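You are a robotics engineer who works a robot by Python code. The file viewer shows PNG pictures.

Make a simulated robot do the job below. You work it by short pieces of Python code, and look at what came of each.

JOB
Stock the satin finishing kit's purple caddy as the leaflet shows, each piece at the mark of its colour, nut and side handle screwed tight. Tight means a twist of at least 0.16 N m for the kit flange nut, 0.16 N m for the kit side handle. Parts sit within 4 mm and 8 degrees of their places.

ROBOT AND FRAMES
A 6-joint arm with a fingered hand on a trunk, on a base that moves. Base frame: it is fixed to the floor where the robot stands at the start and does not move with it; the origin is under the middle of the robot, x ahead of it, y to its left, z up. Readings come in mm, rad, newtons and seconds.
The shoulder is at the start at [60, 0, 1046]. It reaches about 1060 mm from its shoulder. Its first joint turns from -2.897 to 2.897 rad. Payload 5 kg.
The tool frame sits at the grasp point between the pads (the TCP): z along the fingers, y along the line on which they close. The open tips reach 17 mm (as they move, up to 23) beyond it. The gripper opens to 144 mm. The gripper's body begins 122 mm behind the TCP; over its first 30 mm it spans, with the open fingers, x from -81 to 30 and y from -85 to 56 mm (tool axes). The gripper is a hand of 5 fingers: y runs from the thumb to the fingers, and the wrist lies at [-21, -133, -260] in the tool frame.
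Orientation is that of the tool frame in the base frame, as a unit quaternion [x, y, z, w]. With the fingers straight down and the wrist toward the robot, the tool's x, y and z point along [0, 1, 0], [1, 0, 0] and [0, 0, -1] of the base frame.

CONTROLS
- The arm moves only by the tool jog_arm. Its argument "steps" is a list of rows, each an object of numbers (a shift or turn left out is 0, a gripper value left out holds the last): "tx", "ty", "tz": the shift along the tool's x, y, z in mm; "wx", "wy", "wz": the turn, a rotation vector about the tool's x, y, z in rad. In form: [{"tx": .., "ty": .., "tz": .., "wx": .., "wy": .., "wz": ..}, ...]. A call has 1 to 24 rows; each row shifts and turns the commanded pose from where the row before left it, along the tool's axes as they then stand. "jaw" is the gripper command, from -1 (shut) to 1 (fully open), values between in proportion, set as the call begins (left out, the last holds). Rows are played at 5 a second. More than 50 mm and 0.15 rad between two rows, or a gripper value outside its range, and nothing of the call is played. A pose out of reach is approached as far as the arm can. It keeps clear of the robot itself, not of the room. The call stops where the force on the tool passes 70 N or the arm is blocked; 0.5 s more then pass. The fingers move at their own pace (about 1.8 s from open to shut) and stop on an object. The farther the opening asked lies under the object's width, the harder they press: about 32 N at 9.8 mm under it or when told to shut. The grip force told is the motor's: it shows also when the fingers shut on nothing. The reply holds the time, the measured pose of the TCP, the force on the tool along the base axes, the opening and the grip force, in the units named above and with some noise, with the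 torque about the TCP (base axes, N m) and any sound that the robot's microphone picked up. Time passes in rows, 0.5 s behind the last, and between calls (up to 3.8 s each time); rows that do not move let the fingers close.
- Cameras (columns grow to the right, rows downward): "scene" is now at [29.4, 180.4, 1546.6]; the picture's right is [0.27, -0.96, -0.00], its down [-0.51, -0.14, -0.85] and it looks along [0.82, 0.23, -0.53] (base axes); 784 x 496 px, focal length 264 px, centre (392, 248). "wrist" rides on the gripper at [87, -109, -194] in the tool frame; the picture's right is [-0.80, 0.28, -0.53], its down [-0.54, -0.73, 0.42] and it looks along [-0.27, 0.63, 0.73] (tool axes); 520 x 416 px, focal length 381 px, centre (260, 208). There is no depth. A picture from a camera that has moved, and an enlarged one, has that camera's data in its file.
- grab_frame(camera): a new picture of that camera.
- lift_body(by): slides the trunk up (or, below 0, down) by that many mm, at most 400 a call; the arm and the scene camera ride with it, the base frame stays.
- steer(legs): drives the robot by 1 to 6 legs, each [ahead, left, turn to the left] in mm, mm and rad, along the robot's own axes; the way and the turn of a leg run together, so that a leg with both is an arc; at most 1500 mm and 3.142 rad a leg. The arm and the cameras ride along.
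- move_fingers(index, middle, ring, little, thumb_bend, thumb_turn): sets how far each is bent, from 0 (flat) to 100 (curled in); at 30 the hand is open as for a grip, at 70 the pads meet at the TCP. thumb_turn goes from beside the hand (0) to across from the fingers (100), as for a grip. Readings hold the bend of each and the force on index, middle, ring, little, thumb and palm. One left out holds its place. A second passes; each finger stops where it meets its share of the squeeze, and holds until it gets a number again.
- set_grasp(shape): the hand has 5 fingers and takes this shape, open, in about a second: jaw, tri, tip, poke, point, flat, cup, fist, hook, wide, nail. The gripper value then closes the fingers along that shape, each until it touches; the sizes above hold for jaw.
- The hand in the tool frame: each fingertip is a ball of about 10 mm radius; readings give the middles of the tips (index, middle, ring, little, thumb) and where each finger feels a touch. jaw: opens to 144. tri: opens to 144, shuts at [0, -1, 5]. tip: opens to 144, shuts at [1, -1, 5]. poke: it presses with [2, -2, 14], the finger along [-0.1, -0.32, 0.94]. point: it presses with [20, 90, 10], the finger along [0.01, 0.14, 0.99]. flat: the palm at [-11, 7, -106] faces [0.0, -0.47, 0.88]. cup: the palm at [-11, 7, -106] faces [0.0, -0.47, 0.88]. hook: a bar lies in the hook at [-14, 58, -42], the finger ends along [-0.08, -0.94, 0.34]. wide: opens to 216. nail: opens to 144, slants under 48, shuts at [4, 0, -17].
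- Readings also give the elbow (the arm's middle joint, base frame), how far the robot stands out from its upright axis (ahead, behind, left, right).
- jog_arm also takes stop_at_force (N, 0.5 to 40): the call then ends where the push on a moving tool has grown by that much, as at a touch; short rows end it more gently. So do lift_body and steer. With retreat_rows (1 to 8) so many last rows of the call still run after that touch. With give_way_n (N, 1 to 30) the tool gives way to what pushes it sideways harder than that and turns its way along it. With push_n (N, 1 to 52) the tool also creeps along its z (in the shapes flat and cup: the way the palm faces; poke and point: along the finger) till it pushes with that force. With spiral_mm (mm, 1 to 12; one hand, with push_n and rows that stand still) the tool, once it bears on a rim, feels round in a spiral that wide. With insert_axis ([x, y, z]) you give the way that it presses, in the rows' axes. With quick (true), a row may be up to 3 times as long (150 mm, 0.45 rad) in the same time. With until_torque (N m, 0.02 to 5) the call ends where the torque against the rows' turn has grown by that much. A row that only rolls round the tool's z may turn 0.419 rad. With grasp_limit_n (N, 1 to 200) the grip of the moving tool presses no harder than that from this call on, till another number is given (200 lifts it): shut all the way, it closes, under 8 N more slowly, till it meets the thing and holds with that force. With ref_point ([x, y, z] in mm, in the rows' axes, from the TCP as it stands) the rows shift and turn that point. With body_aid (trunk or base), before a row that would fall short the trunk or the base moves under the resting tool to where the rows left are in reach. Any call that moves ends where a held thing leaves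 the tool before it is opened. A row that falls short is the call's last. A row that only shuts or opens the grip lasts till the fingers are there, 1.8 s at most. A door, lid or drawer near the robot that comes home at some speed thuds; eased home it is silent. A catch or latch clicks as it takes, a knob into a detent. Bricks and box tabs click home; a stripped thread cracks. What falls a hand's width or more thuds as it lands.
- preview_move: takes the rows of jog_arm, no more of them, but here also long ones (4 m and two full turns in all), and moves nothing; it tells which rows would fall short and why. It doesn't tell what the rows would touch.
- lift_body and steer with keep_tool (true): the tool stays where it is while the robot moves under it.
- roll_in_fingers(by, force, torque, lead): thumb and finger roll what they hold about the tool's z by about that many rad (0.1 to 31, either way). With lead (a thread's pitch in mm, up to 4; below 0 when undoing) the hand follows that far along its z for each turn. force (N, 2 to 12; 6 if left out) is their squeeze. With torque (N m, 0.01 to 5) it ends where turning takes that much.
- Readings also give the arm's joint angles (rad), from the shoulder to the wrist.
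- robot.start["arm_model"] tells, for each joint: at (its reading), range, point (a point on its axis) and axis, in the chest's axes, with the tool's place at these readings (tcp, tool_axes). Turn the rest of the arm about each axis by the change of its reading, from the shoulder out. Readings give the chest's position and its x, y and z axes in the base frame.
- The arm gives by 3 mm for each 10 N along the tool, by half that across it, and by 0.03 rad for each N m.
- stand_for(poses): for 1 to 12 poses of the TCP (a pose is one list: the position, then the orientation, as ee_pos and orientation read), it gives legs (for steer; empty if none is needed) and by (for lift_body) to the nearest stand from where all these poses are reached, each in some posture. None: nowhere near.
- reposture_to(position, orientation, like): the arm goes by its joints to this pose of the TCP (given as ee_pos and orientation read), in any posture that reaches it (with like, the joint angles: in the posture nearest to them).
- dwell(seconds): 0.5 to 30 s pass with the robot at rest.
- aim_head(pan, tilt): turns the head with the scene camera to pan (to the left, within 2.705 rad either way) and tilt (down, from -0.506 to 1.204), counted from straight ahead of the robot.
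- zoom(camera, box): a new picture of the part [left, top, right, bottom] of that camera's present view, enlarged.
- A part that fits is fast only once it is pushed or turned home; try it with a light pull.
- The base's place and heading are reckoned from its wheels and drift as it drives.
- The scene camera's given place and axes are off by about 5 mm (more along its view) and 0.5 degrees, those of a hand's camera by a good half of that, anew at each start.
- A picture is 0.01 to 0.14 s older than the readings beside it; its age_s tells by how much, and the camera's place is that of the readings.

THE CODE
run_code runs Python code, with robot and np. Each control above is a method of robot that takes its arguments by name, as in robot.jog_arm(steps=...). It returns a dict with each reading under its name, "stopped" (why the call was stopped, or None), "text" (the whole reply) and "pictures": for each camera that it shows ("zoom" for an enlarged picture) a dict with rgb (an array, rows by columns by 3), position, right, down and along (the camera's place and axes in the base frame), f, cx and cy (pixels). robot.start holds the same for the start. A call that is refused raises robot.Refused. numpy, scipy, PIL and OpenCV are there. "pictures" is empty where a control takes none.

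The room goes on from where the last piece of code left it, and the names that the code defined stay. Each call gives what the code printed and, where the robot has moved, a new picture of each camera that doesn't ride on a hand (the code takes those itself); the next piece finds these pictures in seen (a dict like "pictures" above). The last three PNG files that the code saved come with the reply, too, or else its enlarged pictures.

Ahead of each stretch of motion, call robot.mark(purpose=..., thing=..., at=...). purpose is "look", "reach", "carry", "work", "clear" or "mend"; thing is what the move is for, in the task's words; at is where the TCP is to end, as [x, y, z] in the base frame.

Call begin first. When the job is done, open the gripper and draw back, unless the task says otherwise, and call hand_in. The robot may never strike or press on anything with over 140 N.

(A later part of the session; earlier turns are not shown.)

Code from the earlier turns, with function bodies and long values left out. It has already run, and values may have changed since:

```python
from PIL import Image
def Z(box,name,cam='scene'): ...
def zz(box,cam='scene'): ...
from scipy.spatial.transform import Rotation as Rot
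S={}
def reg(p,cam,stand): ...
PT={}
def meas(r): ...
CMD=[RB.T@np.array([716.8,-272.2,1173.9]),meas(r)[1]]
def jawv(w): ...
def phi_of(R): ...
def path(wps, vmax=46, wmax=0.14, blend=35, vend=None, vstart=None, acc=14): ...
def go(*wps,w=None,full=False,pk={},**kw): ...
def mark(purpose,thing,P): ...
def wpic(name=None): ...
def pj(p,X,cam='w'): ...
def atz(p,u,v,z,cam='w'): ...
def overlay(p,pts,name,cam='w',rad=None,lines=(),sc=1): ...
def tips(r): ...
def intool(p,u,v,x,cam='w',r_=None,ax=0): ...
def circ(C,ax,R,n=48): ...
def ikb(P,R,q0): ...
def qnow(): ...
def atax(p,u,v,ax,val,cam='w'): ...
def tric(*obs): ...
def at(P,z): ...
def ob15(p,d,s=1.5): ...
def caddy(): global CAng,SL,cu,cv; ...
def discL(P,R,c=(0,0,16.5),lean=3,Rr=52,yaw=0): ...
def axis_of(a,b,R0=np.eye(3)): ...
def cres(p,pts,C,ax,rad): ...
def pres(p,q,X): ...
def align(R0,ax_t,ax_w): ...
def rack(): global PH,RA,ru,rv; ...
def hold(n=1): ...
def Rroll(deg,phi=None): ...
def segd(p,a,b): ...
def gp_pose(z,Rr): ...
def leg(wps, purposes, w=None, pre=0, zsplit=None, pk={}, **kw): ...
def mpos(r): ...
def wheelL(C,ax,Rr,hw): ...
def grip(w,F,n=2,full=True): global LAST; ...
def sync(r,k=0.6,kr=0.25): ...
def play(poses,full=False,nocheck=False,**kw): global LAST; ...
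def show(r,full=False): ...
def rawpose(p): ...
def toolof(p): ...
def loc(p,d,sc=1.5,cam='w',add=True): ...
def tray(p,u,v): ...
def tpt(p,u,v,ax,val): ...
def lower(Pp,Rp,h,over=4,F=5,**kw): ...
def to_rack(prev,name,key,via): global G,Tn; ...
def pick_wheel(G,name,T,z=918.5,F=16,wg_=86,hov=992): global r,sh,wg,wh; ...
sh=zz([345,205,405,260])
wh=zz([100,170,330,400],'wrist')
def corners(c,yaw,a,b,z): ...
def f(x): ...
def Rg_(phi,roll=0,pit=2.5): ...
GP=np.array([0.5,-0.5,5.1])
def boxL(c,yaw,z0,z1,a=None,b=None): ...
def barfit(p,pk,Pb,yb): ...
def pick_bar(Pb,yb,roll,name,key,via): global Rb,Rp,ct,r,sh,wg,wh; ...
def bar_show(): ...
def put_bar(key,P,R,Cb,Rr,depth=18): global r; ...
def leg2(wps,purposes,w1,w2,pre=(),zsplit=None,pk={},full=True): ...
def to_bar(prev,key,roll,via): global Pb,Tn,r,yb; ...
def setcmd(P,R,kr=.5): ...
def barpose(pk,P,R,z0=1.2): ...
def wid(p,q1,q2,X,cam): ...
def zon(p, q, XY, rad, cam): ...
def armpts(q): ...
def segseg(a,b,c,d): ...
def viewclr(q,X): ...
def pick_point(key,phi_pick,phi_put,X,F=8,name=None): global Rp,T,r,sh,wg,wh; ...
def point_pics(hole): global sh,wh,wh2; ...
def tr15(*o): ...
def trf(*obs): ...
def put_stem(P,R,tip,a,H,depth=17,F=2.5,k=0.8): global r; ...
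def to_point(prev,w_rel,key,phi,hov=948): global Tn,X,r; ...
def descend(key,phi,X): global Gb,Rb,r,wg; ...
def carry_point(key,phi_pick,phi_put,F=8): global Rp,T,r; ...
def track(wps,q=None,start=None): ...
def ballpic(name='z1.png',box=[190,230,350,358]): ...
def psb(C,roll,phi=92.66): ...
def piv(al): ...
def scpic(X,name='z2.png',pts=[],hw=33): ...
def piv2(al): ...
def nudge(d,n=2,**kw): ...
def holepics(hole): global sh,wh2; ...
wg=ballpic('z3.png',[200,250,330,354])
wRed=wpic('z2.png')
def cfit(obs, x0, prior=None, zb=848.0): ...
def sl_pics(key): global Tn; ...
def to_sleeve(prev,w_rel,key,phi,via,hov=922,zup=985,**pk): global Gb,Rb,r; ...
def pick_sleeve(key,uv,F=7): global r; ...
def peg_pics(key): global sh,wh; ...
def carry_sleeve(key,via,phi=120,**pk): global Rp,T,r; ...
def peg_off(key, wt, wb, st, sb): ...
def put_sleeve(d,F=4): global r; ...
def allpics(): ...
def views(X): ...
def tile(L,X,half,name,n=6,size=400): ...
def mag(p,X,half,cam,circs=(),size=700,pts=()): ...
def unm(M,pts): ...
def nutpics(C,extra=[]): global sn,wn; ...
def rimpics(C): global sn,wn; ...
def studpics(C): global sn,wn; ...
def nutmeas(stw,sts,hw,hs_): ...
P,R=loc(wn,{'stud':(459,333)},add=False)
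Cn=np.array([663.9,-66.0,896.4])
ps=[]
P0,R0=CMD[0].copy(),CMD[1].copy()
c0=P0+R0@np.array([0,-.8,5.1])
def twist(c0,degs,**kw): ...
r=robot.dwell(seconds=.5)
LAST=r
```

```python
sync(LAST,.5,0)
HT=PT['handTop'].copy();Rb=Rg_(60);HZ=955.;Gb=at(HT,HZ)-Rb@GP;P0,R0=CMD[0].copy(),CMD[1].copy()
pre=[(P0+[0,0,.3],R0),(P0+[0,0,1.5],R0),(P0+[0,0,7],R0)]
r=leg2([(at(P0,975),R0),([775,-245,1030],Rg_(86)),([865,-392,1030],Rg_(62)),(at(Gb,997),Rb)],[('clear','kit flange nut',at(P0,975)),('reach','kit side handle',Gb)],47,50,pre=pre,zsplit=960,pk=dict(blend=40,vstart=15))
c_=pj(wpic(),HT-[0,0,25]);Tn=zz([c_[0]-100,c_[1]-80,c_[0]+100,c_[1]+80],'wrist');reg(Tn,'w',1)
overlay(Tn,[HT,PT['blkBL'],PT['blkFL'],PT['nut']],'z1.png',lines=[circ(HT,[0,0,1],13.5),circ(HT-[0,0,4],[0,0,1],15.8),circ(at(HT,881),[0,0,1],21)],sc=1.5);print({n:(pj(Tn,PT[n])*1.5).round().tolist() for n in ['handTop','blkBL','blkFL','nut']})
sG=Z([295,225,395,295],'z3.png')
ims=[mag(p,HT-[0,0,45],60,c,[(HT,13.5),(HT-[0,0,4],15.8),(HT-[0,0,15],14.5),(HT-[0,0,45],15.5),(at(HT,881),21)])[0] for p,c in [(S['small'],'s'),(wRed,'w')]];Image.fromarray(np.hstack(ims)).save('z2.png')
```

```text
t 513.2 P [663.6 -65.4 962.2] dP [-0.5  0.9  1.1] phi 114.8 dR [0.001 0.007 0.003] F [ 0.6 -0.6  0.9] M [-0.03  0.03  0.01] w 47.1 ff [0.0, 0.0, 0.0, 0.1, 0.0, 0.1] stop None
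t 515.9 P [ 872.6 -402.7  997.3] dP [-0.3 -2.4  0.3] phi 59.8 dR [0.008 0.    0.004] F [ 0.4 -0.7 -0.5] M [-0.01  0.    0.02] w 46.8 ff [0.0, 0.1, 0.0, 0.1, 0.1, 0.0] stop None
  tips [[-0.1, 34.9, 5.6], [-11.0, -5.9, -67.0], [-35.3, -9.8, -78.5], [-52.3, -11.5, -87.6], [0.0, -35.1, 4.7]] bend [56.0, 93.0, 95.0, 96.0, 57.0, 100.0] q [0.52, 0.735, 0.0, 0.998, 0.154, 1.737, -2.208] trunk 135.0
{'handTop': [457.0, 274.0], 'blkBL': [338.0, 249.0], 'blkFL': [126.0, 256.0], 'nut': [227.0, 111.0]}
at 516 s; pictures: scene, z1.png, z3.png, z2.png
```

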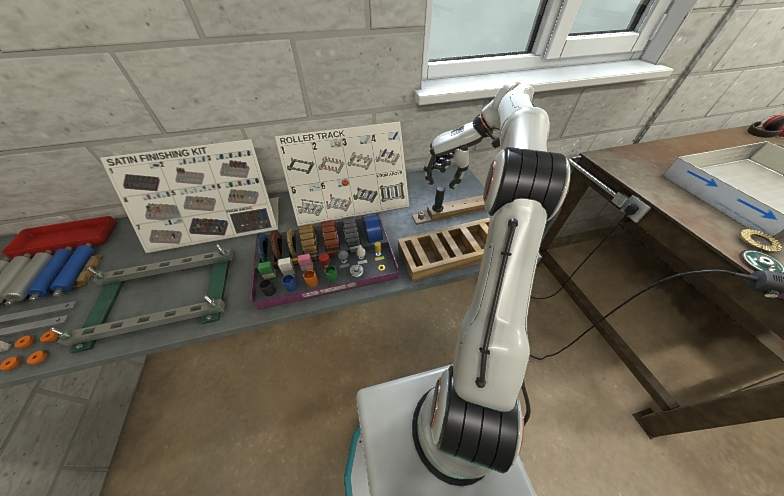

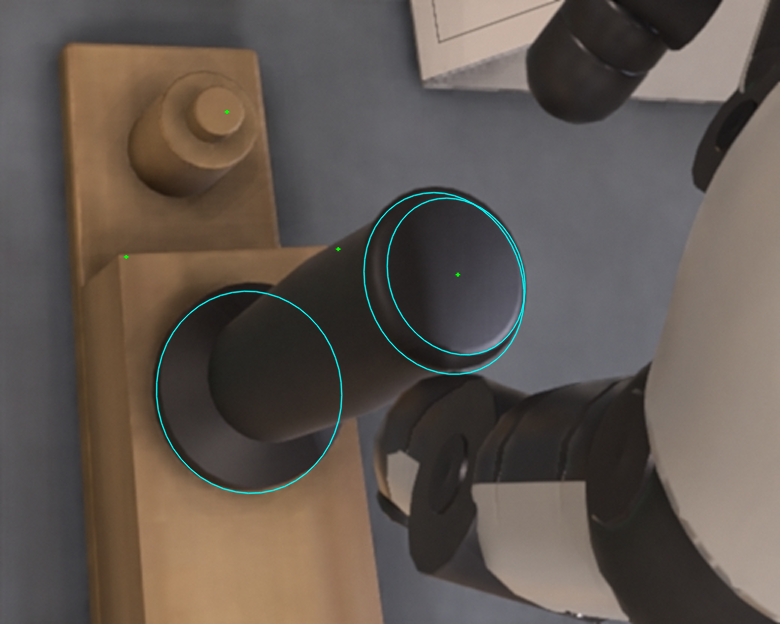

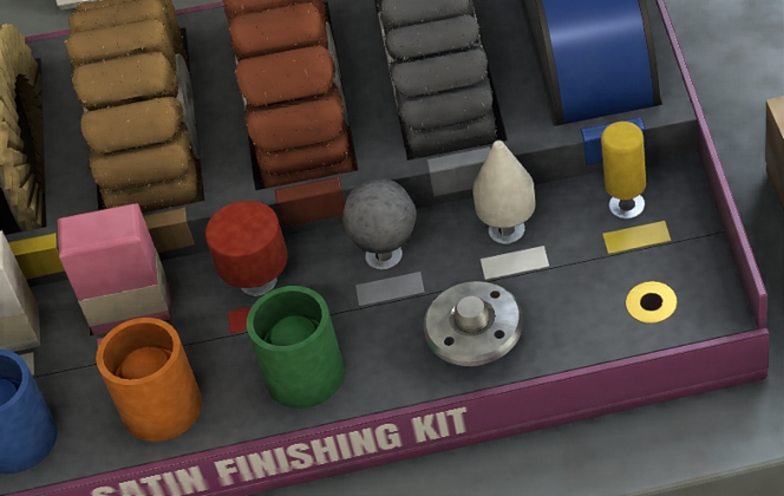

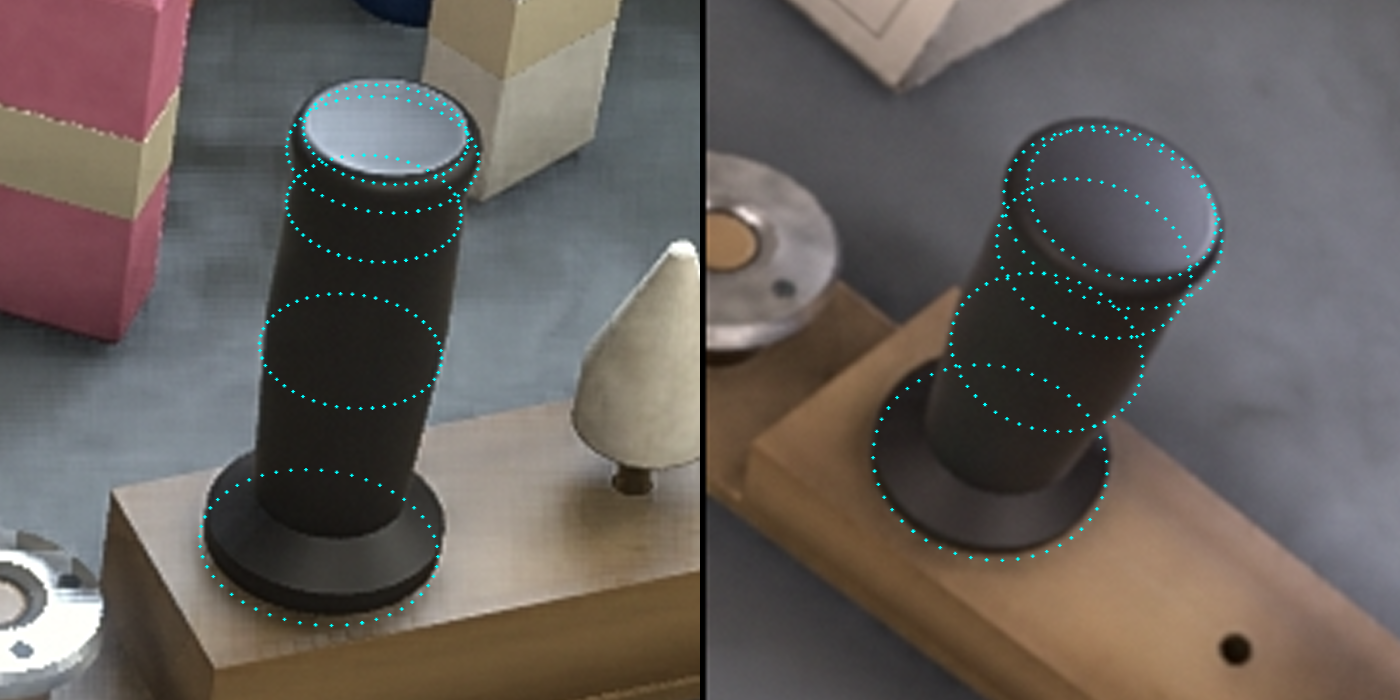

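```python
P,R=loc(Tn,{'handTop':(457,270)},add=False);setcmd(P,R)
r=go((Gb,Rb),stop_at_force=3,pk=dict(vmax=25,wmax=.06));assert not r['stopped']
def topic():
    global wg
    wg=zz([190,225,340,345],'wrist');reg(wg,'w',1);P,R=toolof(wg);c_=P+R@GP
    overlay(wg,[c_+[0,0,15]],'z1.png',lines=[circ(c_+[0,0,15],[0,0,1],13.5),circ(c_+[0,0,11],[0,0,1],15.8),circ(c_-[0,0,74],[0,0,1],21)],sc=1.5)
topic();sg_=scpic(at(HT,945),pts=[at(HT,HZ)])
```

```text
loc shift [ 0.0654  0.5646 -0.1313 -0.0003  0.     -0.    ] res 0.1
tool [ 873.3 -401.3  997.6] vs CMD [0.6 0.5 0.4] [ 0.0076 -0.0002  0.0044]
t 518.5 P [ 870.3 -399.5  959.9] dP [-2.6  0.9 -0.2] phi 59.7 dR [-0.     0.005  0.006] F [-0.6 -0.4  0.5] M [ 0.    0.01 -0.02] w 46.8 ff [0.0, 0.0, 0.1, 0.0, 0.0, 0.0] stop None
at 518 s; pictures: scene, z1.png, z2.png
```

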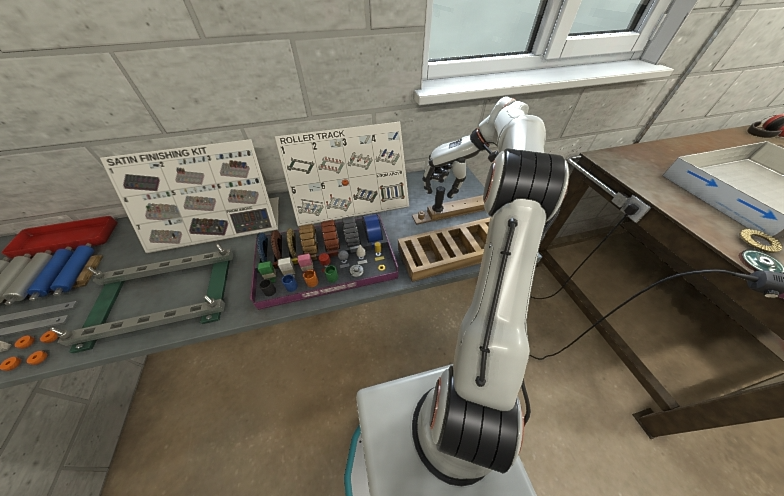

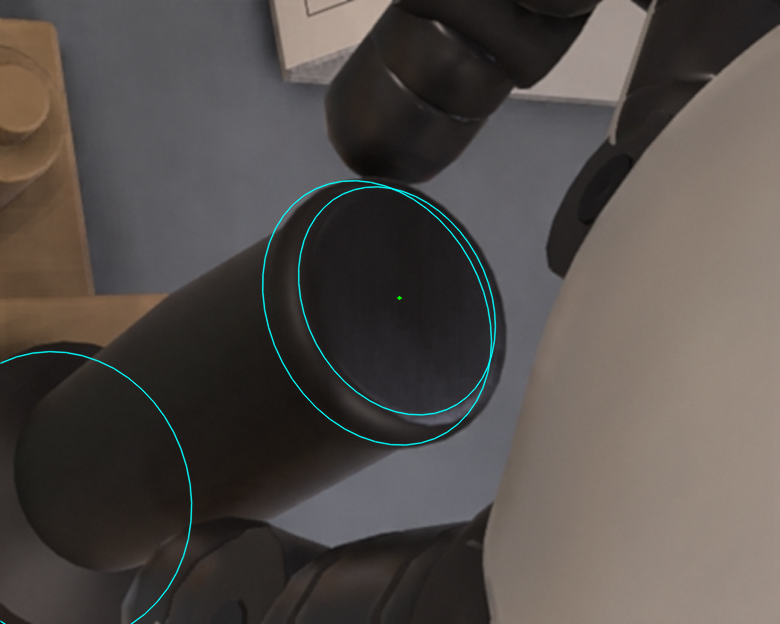

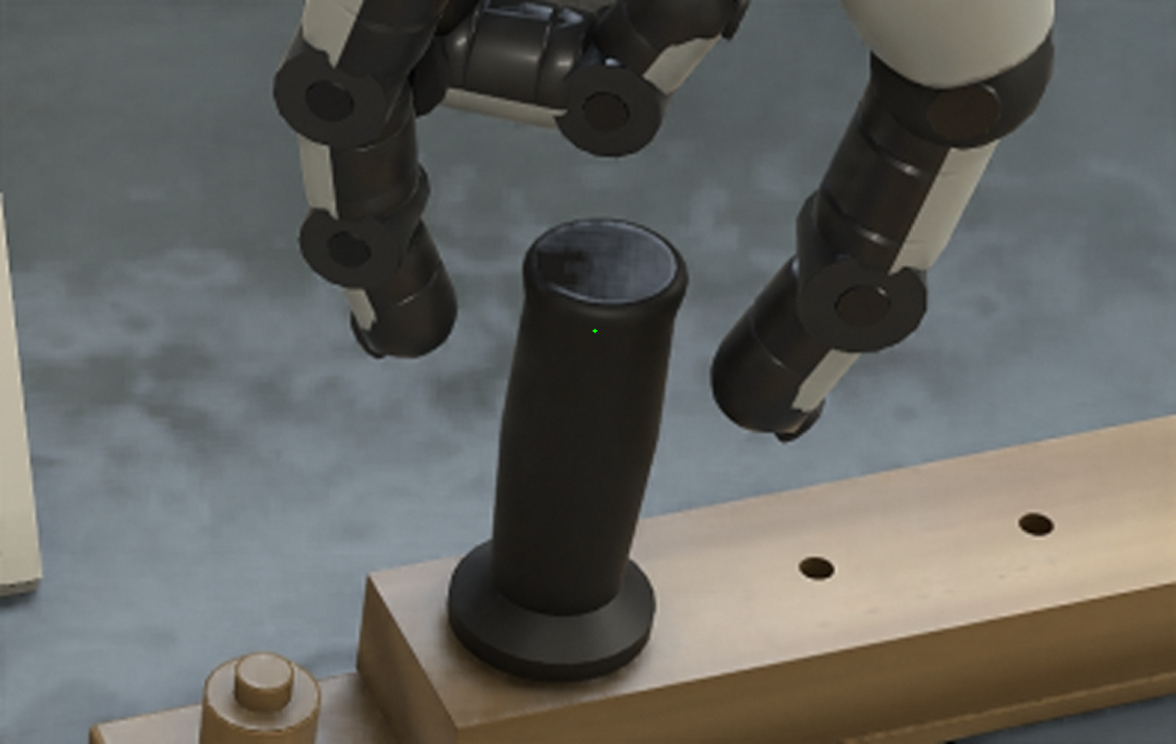

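```python
r=nudge([.6,-.3,0],1,jaw=jawv(17),grasp_limit_n=10);r=robot.jog_arm(steps=[{}]*3);LAST=r;show(r,True);assert r['finger forces'][4]>4
sync(r,.3);P0=CMD[0].copy();Rp=Rg_(108);T=at(PT['hH'],990)-Rp@GP
ps=[(P0+[0,0,z],Rb) for z in (2,6,13,22)];st=(CMD[0].copy(),CMD[1].copy());CMD[:]=ps[-1]
ps+=path([(P0+[0,0,55],Rb),([770,-335,1032],Rg_(78)),([668,-185,1030],Rg_(102)),(at(T,1018),Rp),(T,Rp)],blend=30,vmax=36,vstart=10,vend=5,acc=8,wmax=.11);CMD[:]=st
mark('carry','kit side handle',T-[0,0,25]);r=play(ps,full=True);sync(r)
def hpics():
    global wh,wh2,sh
    c_=pj(wpic(),PT['hH']+[0,0,15]);wh=zz([c_[0]-60,c_[1]-90,c_[0]+140,c_[1]+70],'wrist');reg(wh,'w',1);overlay(wh,[PT['hH']],'z1.png',sc=1.5)
    c2=pj(seen['scene'],PT['hH']+[0,0,55],'s');sh=zz([c2[0]-36,c2[1]-23,c2[0]+36,c2[1]+23]);reg(sh,'s',1);overlay(sh,[PT['hH']],'z2.png','s',sc=1.5)
hpics()
```

```text
t 519.8 P [ 872.  -401.   961.2] dP [-1.5 -0.3  1.1] phi 59.7 dR [-0.     0.005  0.006] F [-0.  -0.6  0.3] M [-0.01 -0.02  0.  ] w 27.2 ff [7.9, 0.1, 0.0, 0.1, 8.2, 0.1] stop None
   ['touch: [[0.6, 14.3, 4.4], -, -, -, [0.8, -14.7, 4.8]]']
t 520.5 P [ 872.  -401.   961.2] dP [-1.5 -0.3  1.1] phi 59.7 dR [-0.     0.005  0.006] F [ 0.1 -0.4  0.1] M [ 0.   -0.02  0.02] w 27.2 ff [8.1, 0.0, 0.0, 0.0, 7.9, 0.0] stop None
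   ['mean force: [0.1, -0.16, 0.06]', 'touch: [[-0.5, 15.4, 4.8], -, -, -, [0.7, -14.7, 4.9]]']
  tips [[0.1, 22.3, 5.5], [-12.3, -4.0, -83.4], [-34.9, -7.0, -92.3], [-52.1, -7.7, -100.5], [0.1, -24.1, 3.8]] bend [63.0, 100.0, 100.0, 100.0, 63.0, 100.0] q [0.522, 0.752, 0.0, 1.063, 0.202, 1.662, -2.229] trunk 135.0
t 525.1 P [ 663.9 -140.5  994.5] dP [-0.7  0.1 -0.6] phi 108.0 dR [-0.002  0.002  0.   ] F [ 0.2  0.7 -0.8] M [-0.03  0.   -0.02] w 28.6 ff [8.8, 0.1, 0.1, 0.1, 8.8, 0.0] stop None
   ['touch: [[0.8, 15.9, 4.5], -, -, -, [-0.3, -15.1, 4.5]]']
  tips [[0.1, 22.3, 5.5], [-12.0, -3.0, -81.9], [-36.3, -6.6, -93.4], [-52.1, -7.7, -100.5], [-1.3, -22.9, 2.1]] bend [62.0, 100.0, 100.0, 100.0, 62.0, 100.0] q [0.148, 0.208, 0.0, 1.787, 0.024, 1.836, -2.772] trunk 135.0
at 525 s; pictures: scene, z1.png, z2.png
```

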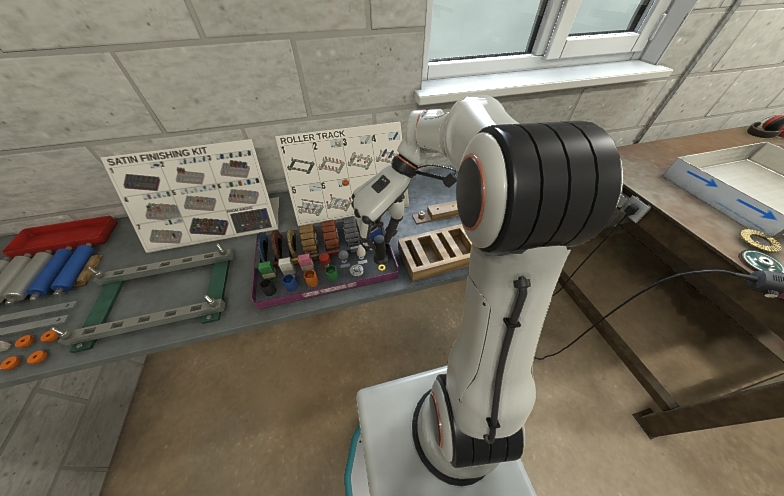

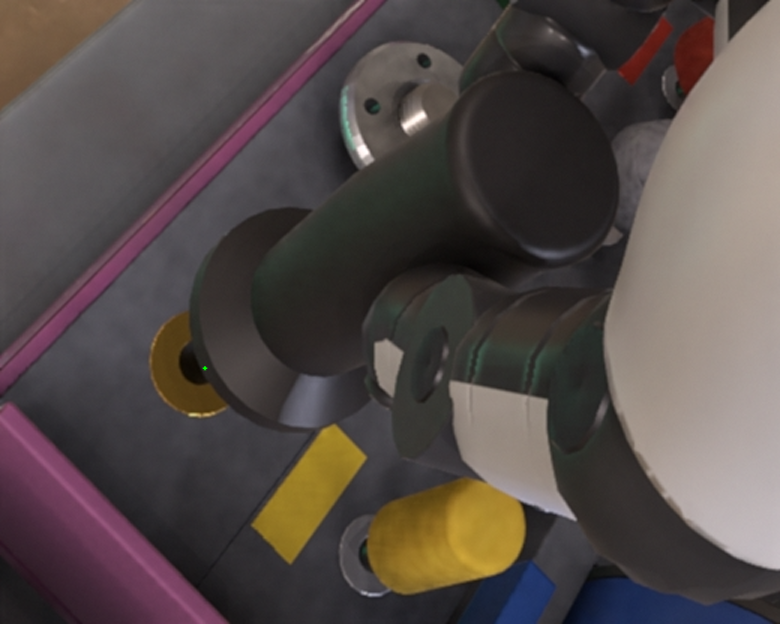

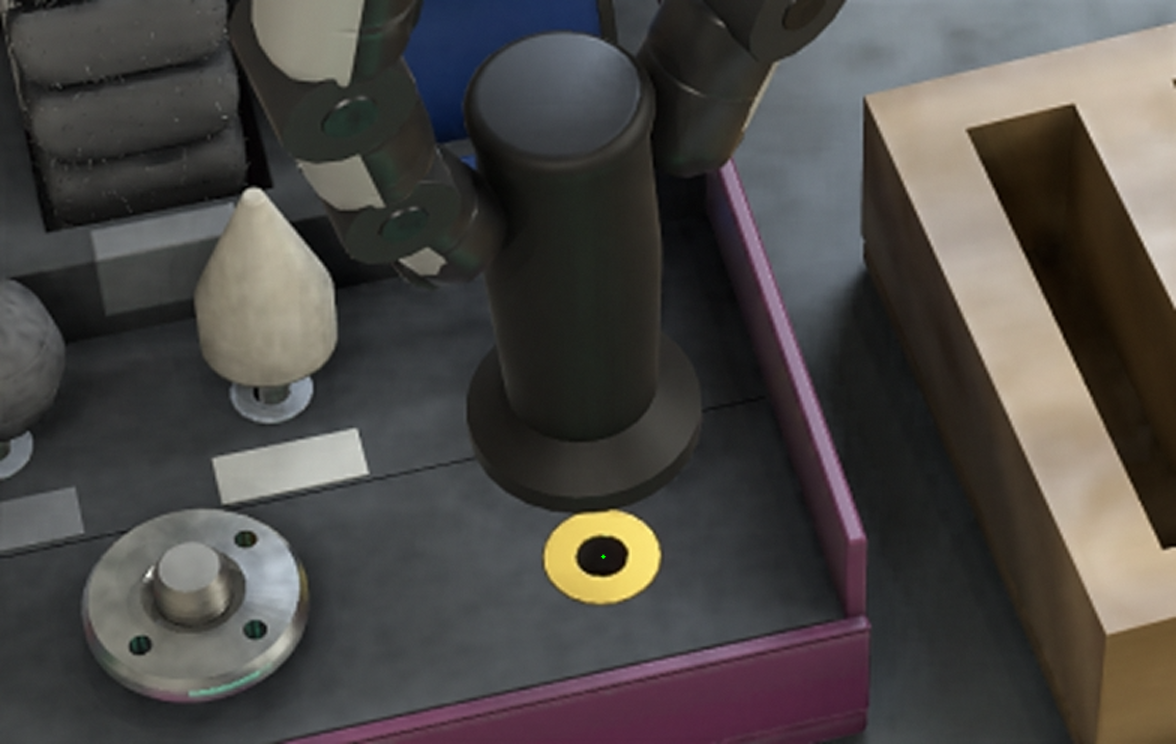

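```python
P,R=loc(wh,{'hH':(198,363),'hY':(373,556)},add=False)
xf=cfit([(sh,'s',1.5,'t',[(474,455),(520,498),(585,511),(650,492),(694,452)]),(wh,'w',1.5,'t',[(190,310),(200,362),(230,406),(295,433)])],[664,-141,916,21,7])
xu=cfit([(sh,'s',1.5,'t',[(467,408),(476,371),(495,346),(664,339),(692,368),(703,410),(585,496)]),(wh,'w',1.5,'t',[(215,247),(250,217),(285,207),(205,330),(250,408),(300,427),(350,414)])],[664,-141,919,21,7])
xc=cfit([(sh,'s',1.5,'t',[(465,105),(655,100),(480,145),(555,174),(630,150)]),(wh,'w',1.5,'t',[(447,130),(465,210),(510,256),(560,267)])],[664,-141,1001,16,7])
xt=cfit([(sh,'s',1.5,'t',[(481,105),(640,90),(553,159),(562,35),(505,55),(615,47)]),(wh,'w',1.5,'t',[(466,145),(490,215),(555,251),(608,200),(585,112),(515,78)])],[664,-141,1005,13.5,7])
cs=[(xf[:3],xf[3]),(xu[:3],xu[3]),(xc[:3],xc[3]),(xt[:3],xt[3])]
ims=[mag(p,at(xf,z),28,c,cs)[0] for z in (918,1002) for p,c in [(sh,'s'),(wh,'w')]]
Image.fromarray(np.vstack([np.hstack(ims[:2]),np.hstack(ims[2:])])).save('z1.png')
```

```text
loc shift [ 1.0219  0.7445  0.123  -0.0004  0.0006 -0.0004] res 0.4
tool [ 665.9 -138.8  995.5] vs CMD [1.8 1.7 0.8] [-0.0011  0.0008  0.0007]
[ 666.1 -139.3  921.8   21.3    7. ] rms 0.12
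[ 666.1 -139.4  925.5   20.8    7. ] rms 0.28
[ 664.5 -138.2 1006.2   15.6    7. ] rms 0.09
[ 664.3 -138.4 1008.1   13.4    7. ] rms 0.27
at 525 s; pictures: z1.png
```

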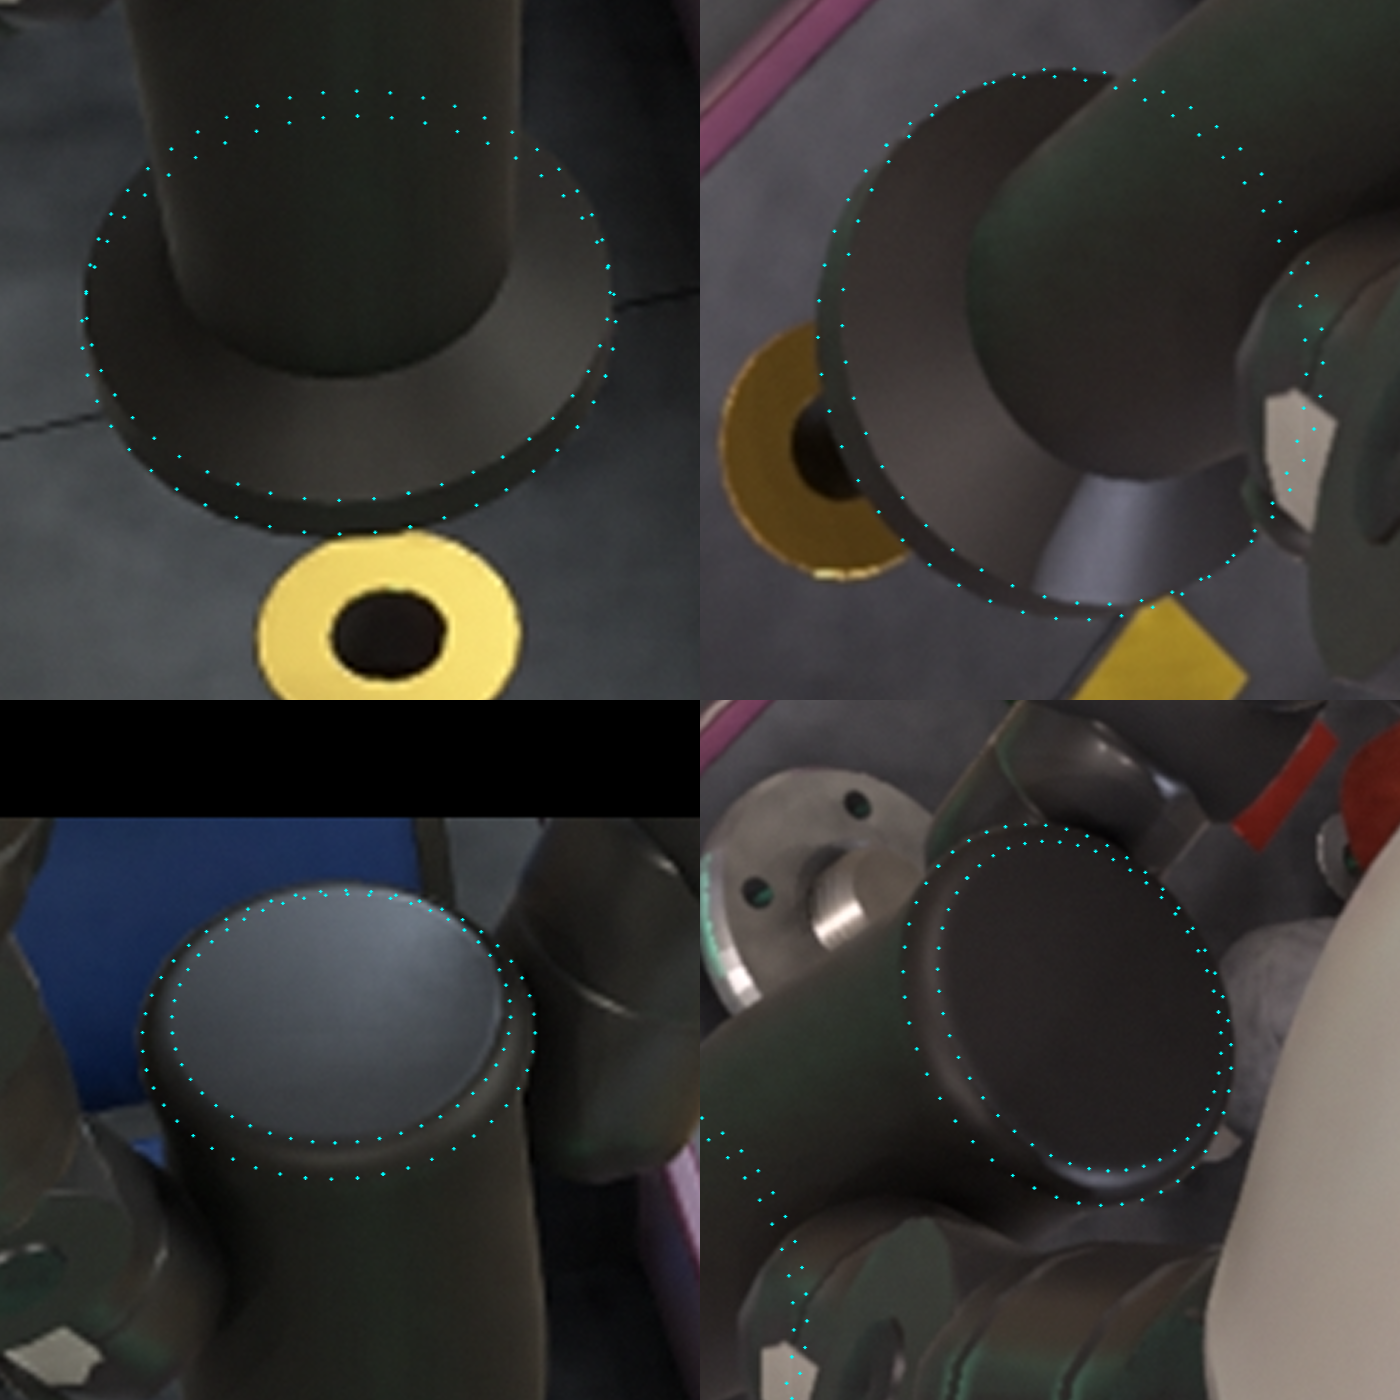

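```python
a=(xc[:3]-xf[:3]);a/=np.linalg.norm(a);P0,R0=CMD[0].copy(),CMD[1].copy()
fT=R.T@(xf[:3]-P);f0=P0+R0@fT;d=at(PT['hH'],907)-xf[:3];rv=np.cross(a,[0,0,1]);ps=[]
for k in (.25,.55,.85,1):
    D=Rot.from_rotvec(rv*k).as_matrix();ps.append((f0+d*k+D@(P0-f0),D@R0))
r=play(ps,stop_at_force=2.5,full=True);hpics()
def hmag(zf,cs=None):
    global HM
    cs=cs or [(at(PT['hH'],zf),21.3),(at(PT['hH'],zf+84.4),15.6)]
    o=[mag(p,at(PT['hH'],z),30,c,cs) for z in (zf-3,zf+84) for p,c in [(sh,'s'),(wh,'w')]];HM=[x[1] for x in o];ims=[x[0] for x in o]
    Image.fromarray(np.vstack([np.hstack(ims[:2]),np.hstack(ims[2:])])).save('z3.png')
hmag(907)
```

```text
t 526.4 P [ 661.4 -143.   980.2] dP [-2.2  0.2  0.2] phi 108.0 dR [-0.003  0.003 -0.   ] F [-1.1 -0.1 -1. ] M [-0.06 -0.01 -0.01] w 28.6 ff [8.8, 0.1, 0.0, 0.1, 8.8, 0.0] stop None
   ['touch: [[0.1, 15.3, 5.2], -, -, -, [0.5, -14.8, 3.5]]']
  tips [[0.1, 22.3, 5.5], [-12.0, -3.0, -81.9], [-36.3, -6.6, -93.4], [-52.1, -7.7, -100.5], [-1.3, -22.9, 2.1]] bend [62.0, 100.0, 100.0, 100.0, 62.0, 100.0] q [0.159, 0.239, 0.0, 1.794, 0.033, 1.831, -2.787] trunk 135.0
at 526 s; pictures: scene, z1.png, z2.png, z3.png
```

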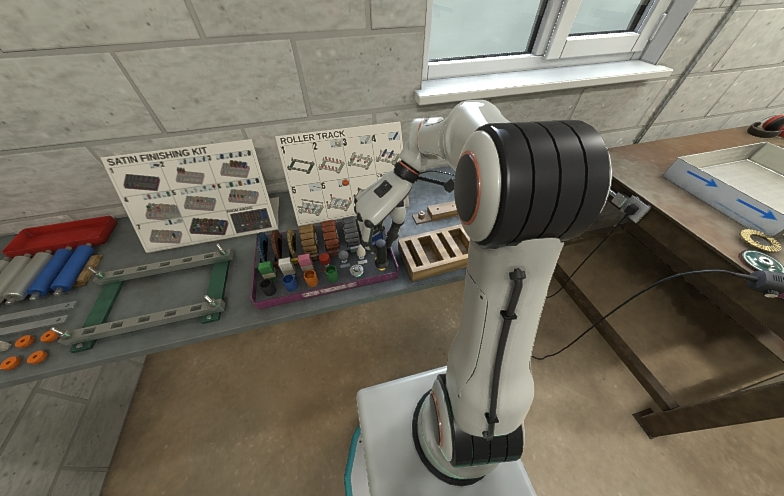

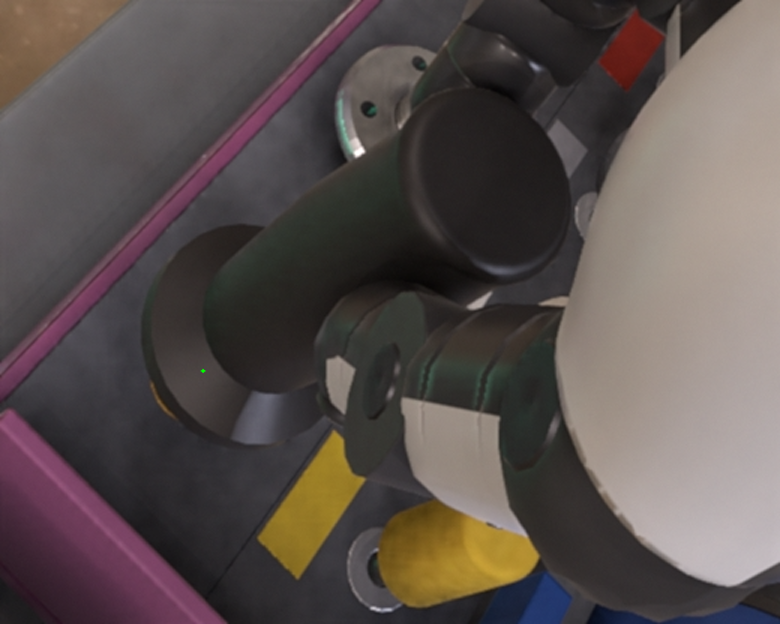

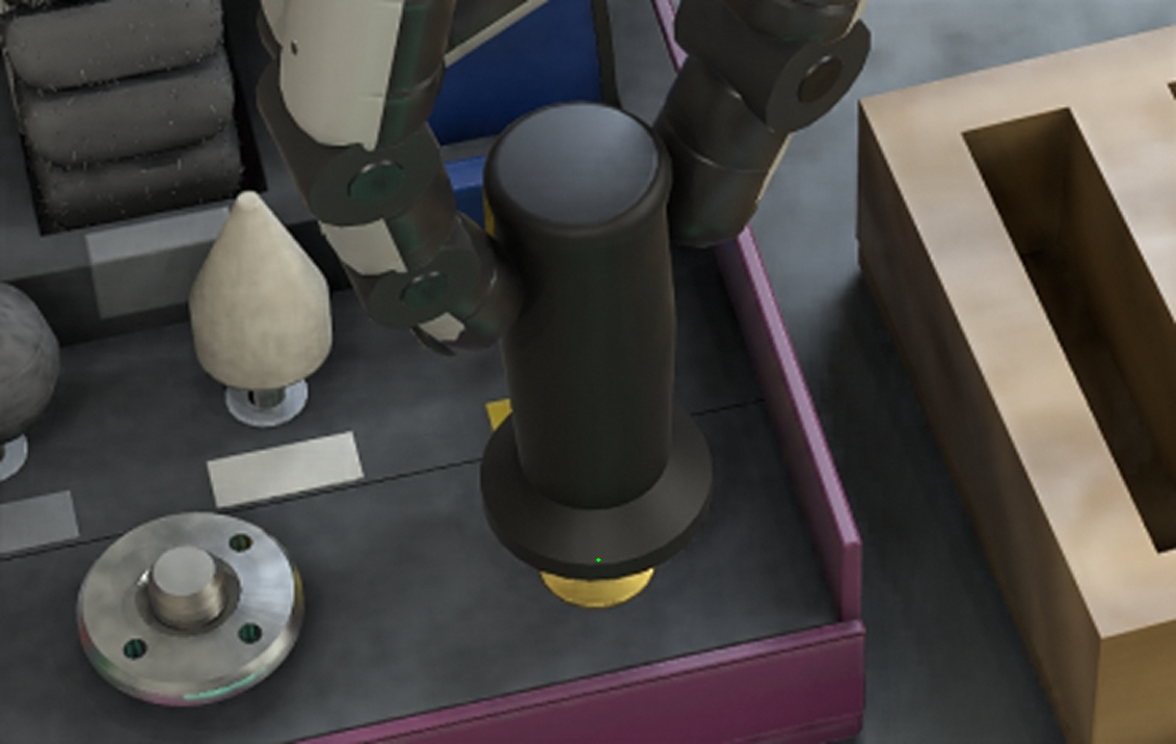

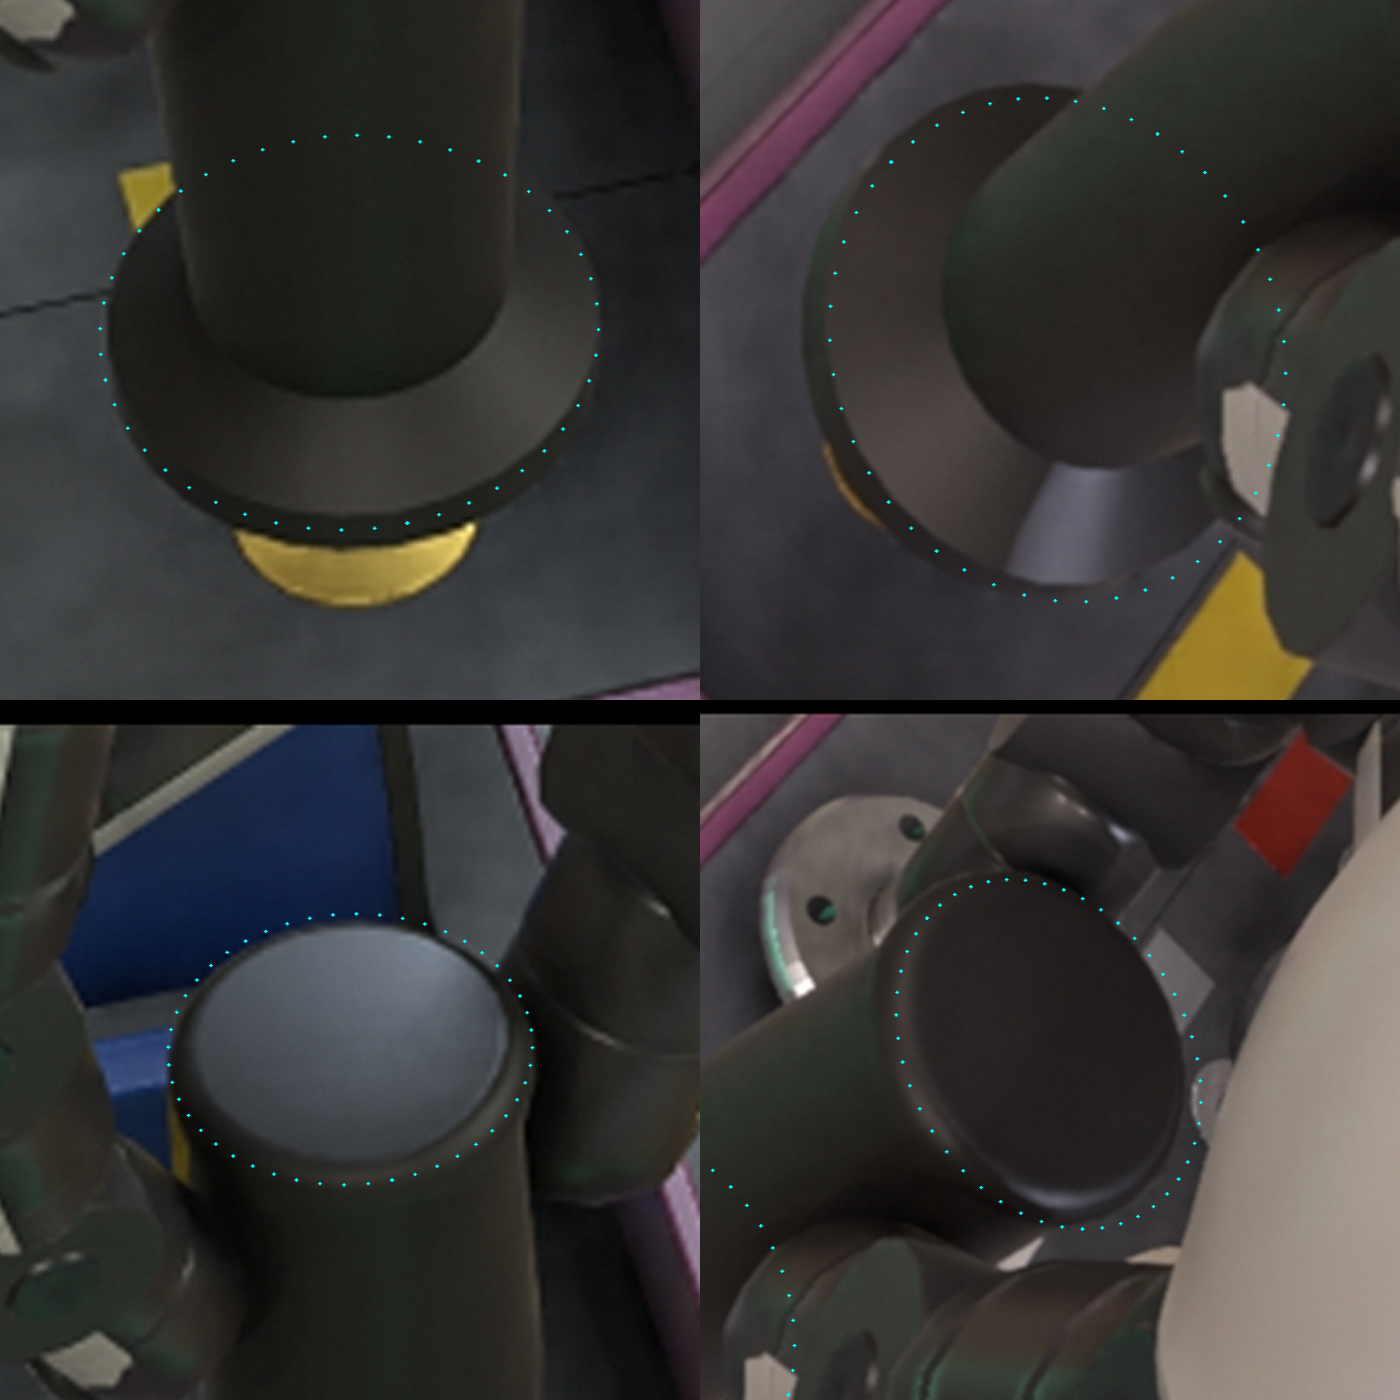

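```python
PT['nq1']=np.array([652.6,-75.3,897.2]);PT['nq2']=np.array([654.6,-54.6,897.2])
M0,M1=HM[0],HM[1]
P,R=loc(wh,{'hY':(382,570),'nq1':(369,108),'nq2':(420,64)},add=False)
xf=cfit([(sh,'s',1,'t',unm(M0,[(122,420),(210,514),(345,547),(480,517),(575,430)])),(wh,'w',1,'t',unm(M1,[(103,315),(122,435),(185,527),(280,580),(360,591)]))],[664,-141,906,21.3,7],prior=[100,100,100,.3,1])
print('flange-hole',(xf[:3]-PT['hH']).round(1))
H2=atz(sh,*unm(M0,[(354,606)])[0],881.8,'s');print('ring front edge',H2, 'dist to hH',np.linalg.norm((H2-PT['hH'])[:2]))
```

```text
loc shift [ 0.2894  0.0987  1.1271  0.0001  0.0002 -0.0003] res 0.9
tool [ 664.  -141.9  980.4] vs CMD [0.4 1.3 0.4] [-0.0011  0.0047  0.0001]
[ 662.5 -141.3  906.2   21.1    7. ] rms 0.24
flange-hole [-1.6 -0.3 24.4]
ring front edge [ 653.7 -138.2  881.8] dist to hH 10.832832353077528
at 526 s; pictures: none, as the robot has not moved
```

```python
P0,R0=CMD[0].copy(),CMD[1].copy();lat=np.array([1.6,.3,0])
ps=[(P0+lat*.6-[0,0,1],R0),(P0+lat-[0,0,2.5],R0)]+[(P0+lat-[0,0,z],R0) for z in np.arange(3.7,21,1.1)]
r=play(ps,stop_at_force=2.5,full=True);print('went',(CMD[0]-P0).round(1));zf=906.2+(CMD[0]-P0)[2]
r=robot.dwell(seconds=.5);LAST=r;show(r);hpics();hmag(zf)
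```

```text
t 529.9 P [ 663.3 -143.2  963.8] dP [-1.9 -0.2  4. ] phi 108.0 dR [-0.003  0.003 -0.   ] F [-0.1  0.7 -1.3] M [ 0.06 -0.01  0.02] w 28.6 ff [9.0, 0.0, 0.0, 0.0, 7.9, 0.0] stop stopped in row 15: the force on the tool changed by as much as was asked; the commanded pose now lies on the row's line, as far along as the tool got
   ['touch: [[-0.5, 16.0, 5.8], -, -, -, [0.8, -14.8, 3.7]]']
  tips [[0.1, 22.3, 5.5], [-12.0, -3.0, -81.9], [-36.1, -6.2, -93.0], [-52.1, -7.7, -100.5], [0.0, -23.6, 3.7]] bend [62.0, 100.0, 100.0, 100.0, 62.0, 100.0] q [0.159, 0.262, 0.0, 1.808, 0.052, 1.792, -2.789] trunk 135.0
went [  1.6   0.3 -16.2]
t 530.4 P [ 663.7 -143.5  964.2] dP [-1.5 -0.6  0.4] phi 108.0 dR [-0.003  0.003 -0.   ] F [-2.1  2.4 -0.6] M [-0.01  0.    0.02] w 26.7 ff [9.7, 0.1, 0.1, 0.1, 7.9, 0.1] stop None
   ['mean force: [-1.89, 0.63, -0.4]', 'touch: [[-0.2, 15.6, 5.3], -, -, -, [0.2, -13.6, 3.9]]']
at 530 s; pictures: scene, z1.png, z2.png, z3.png
```

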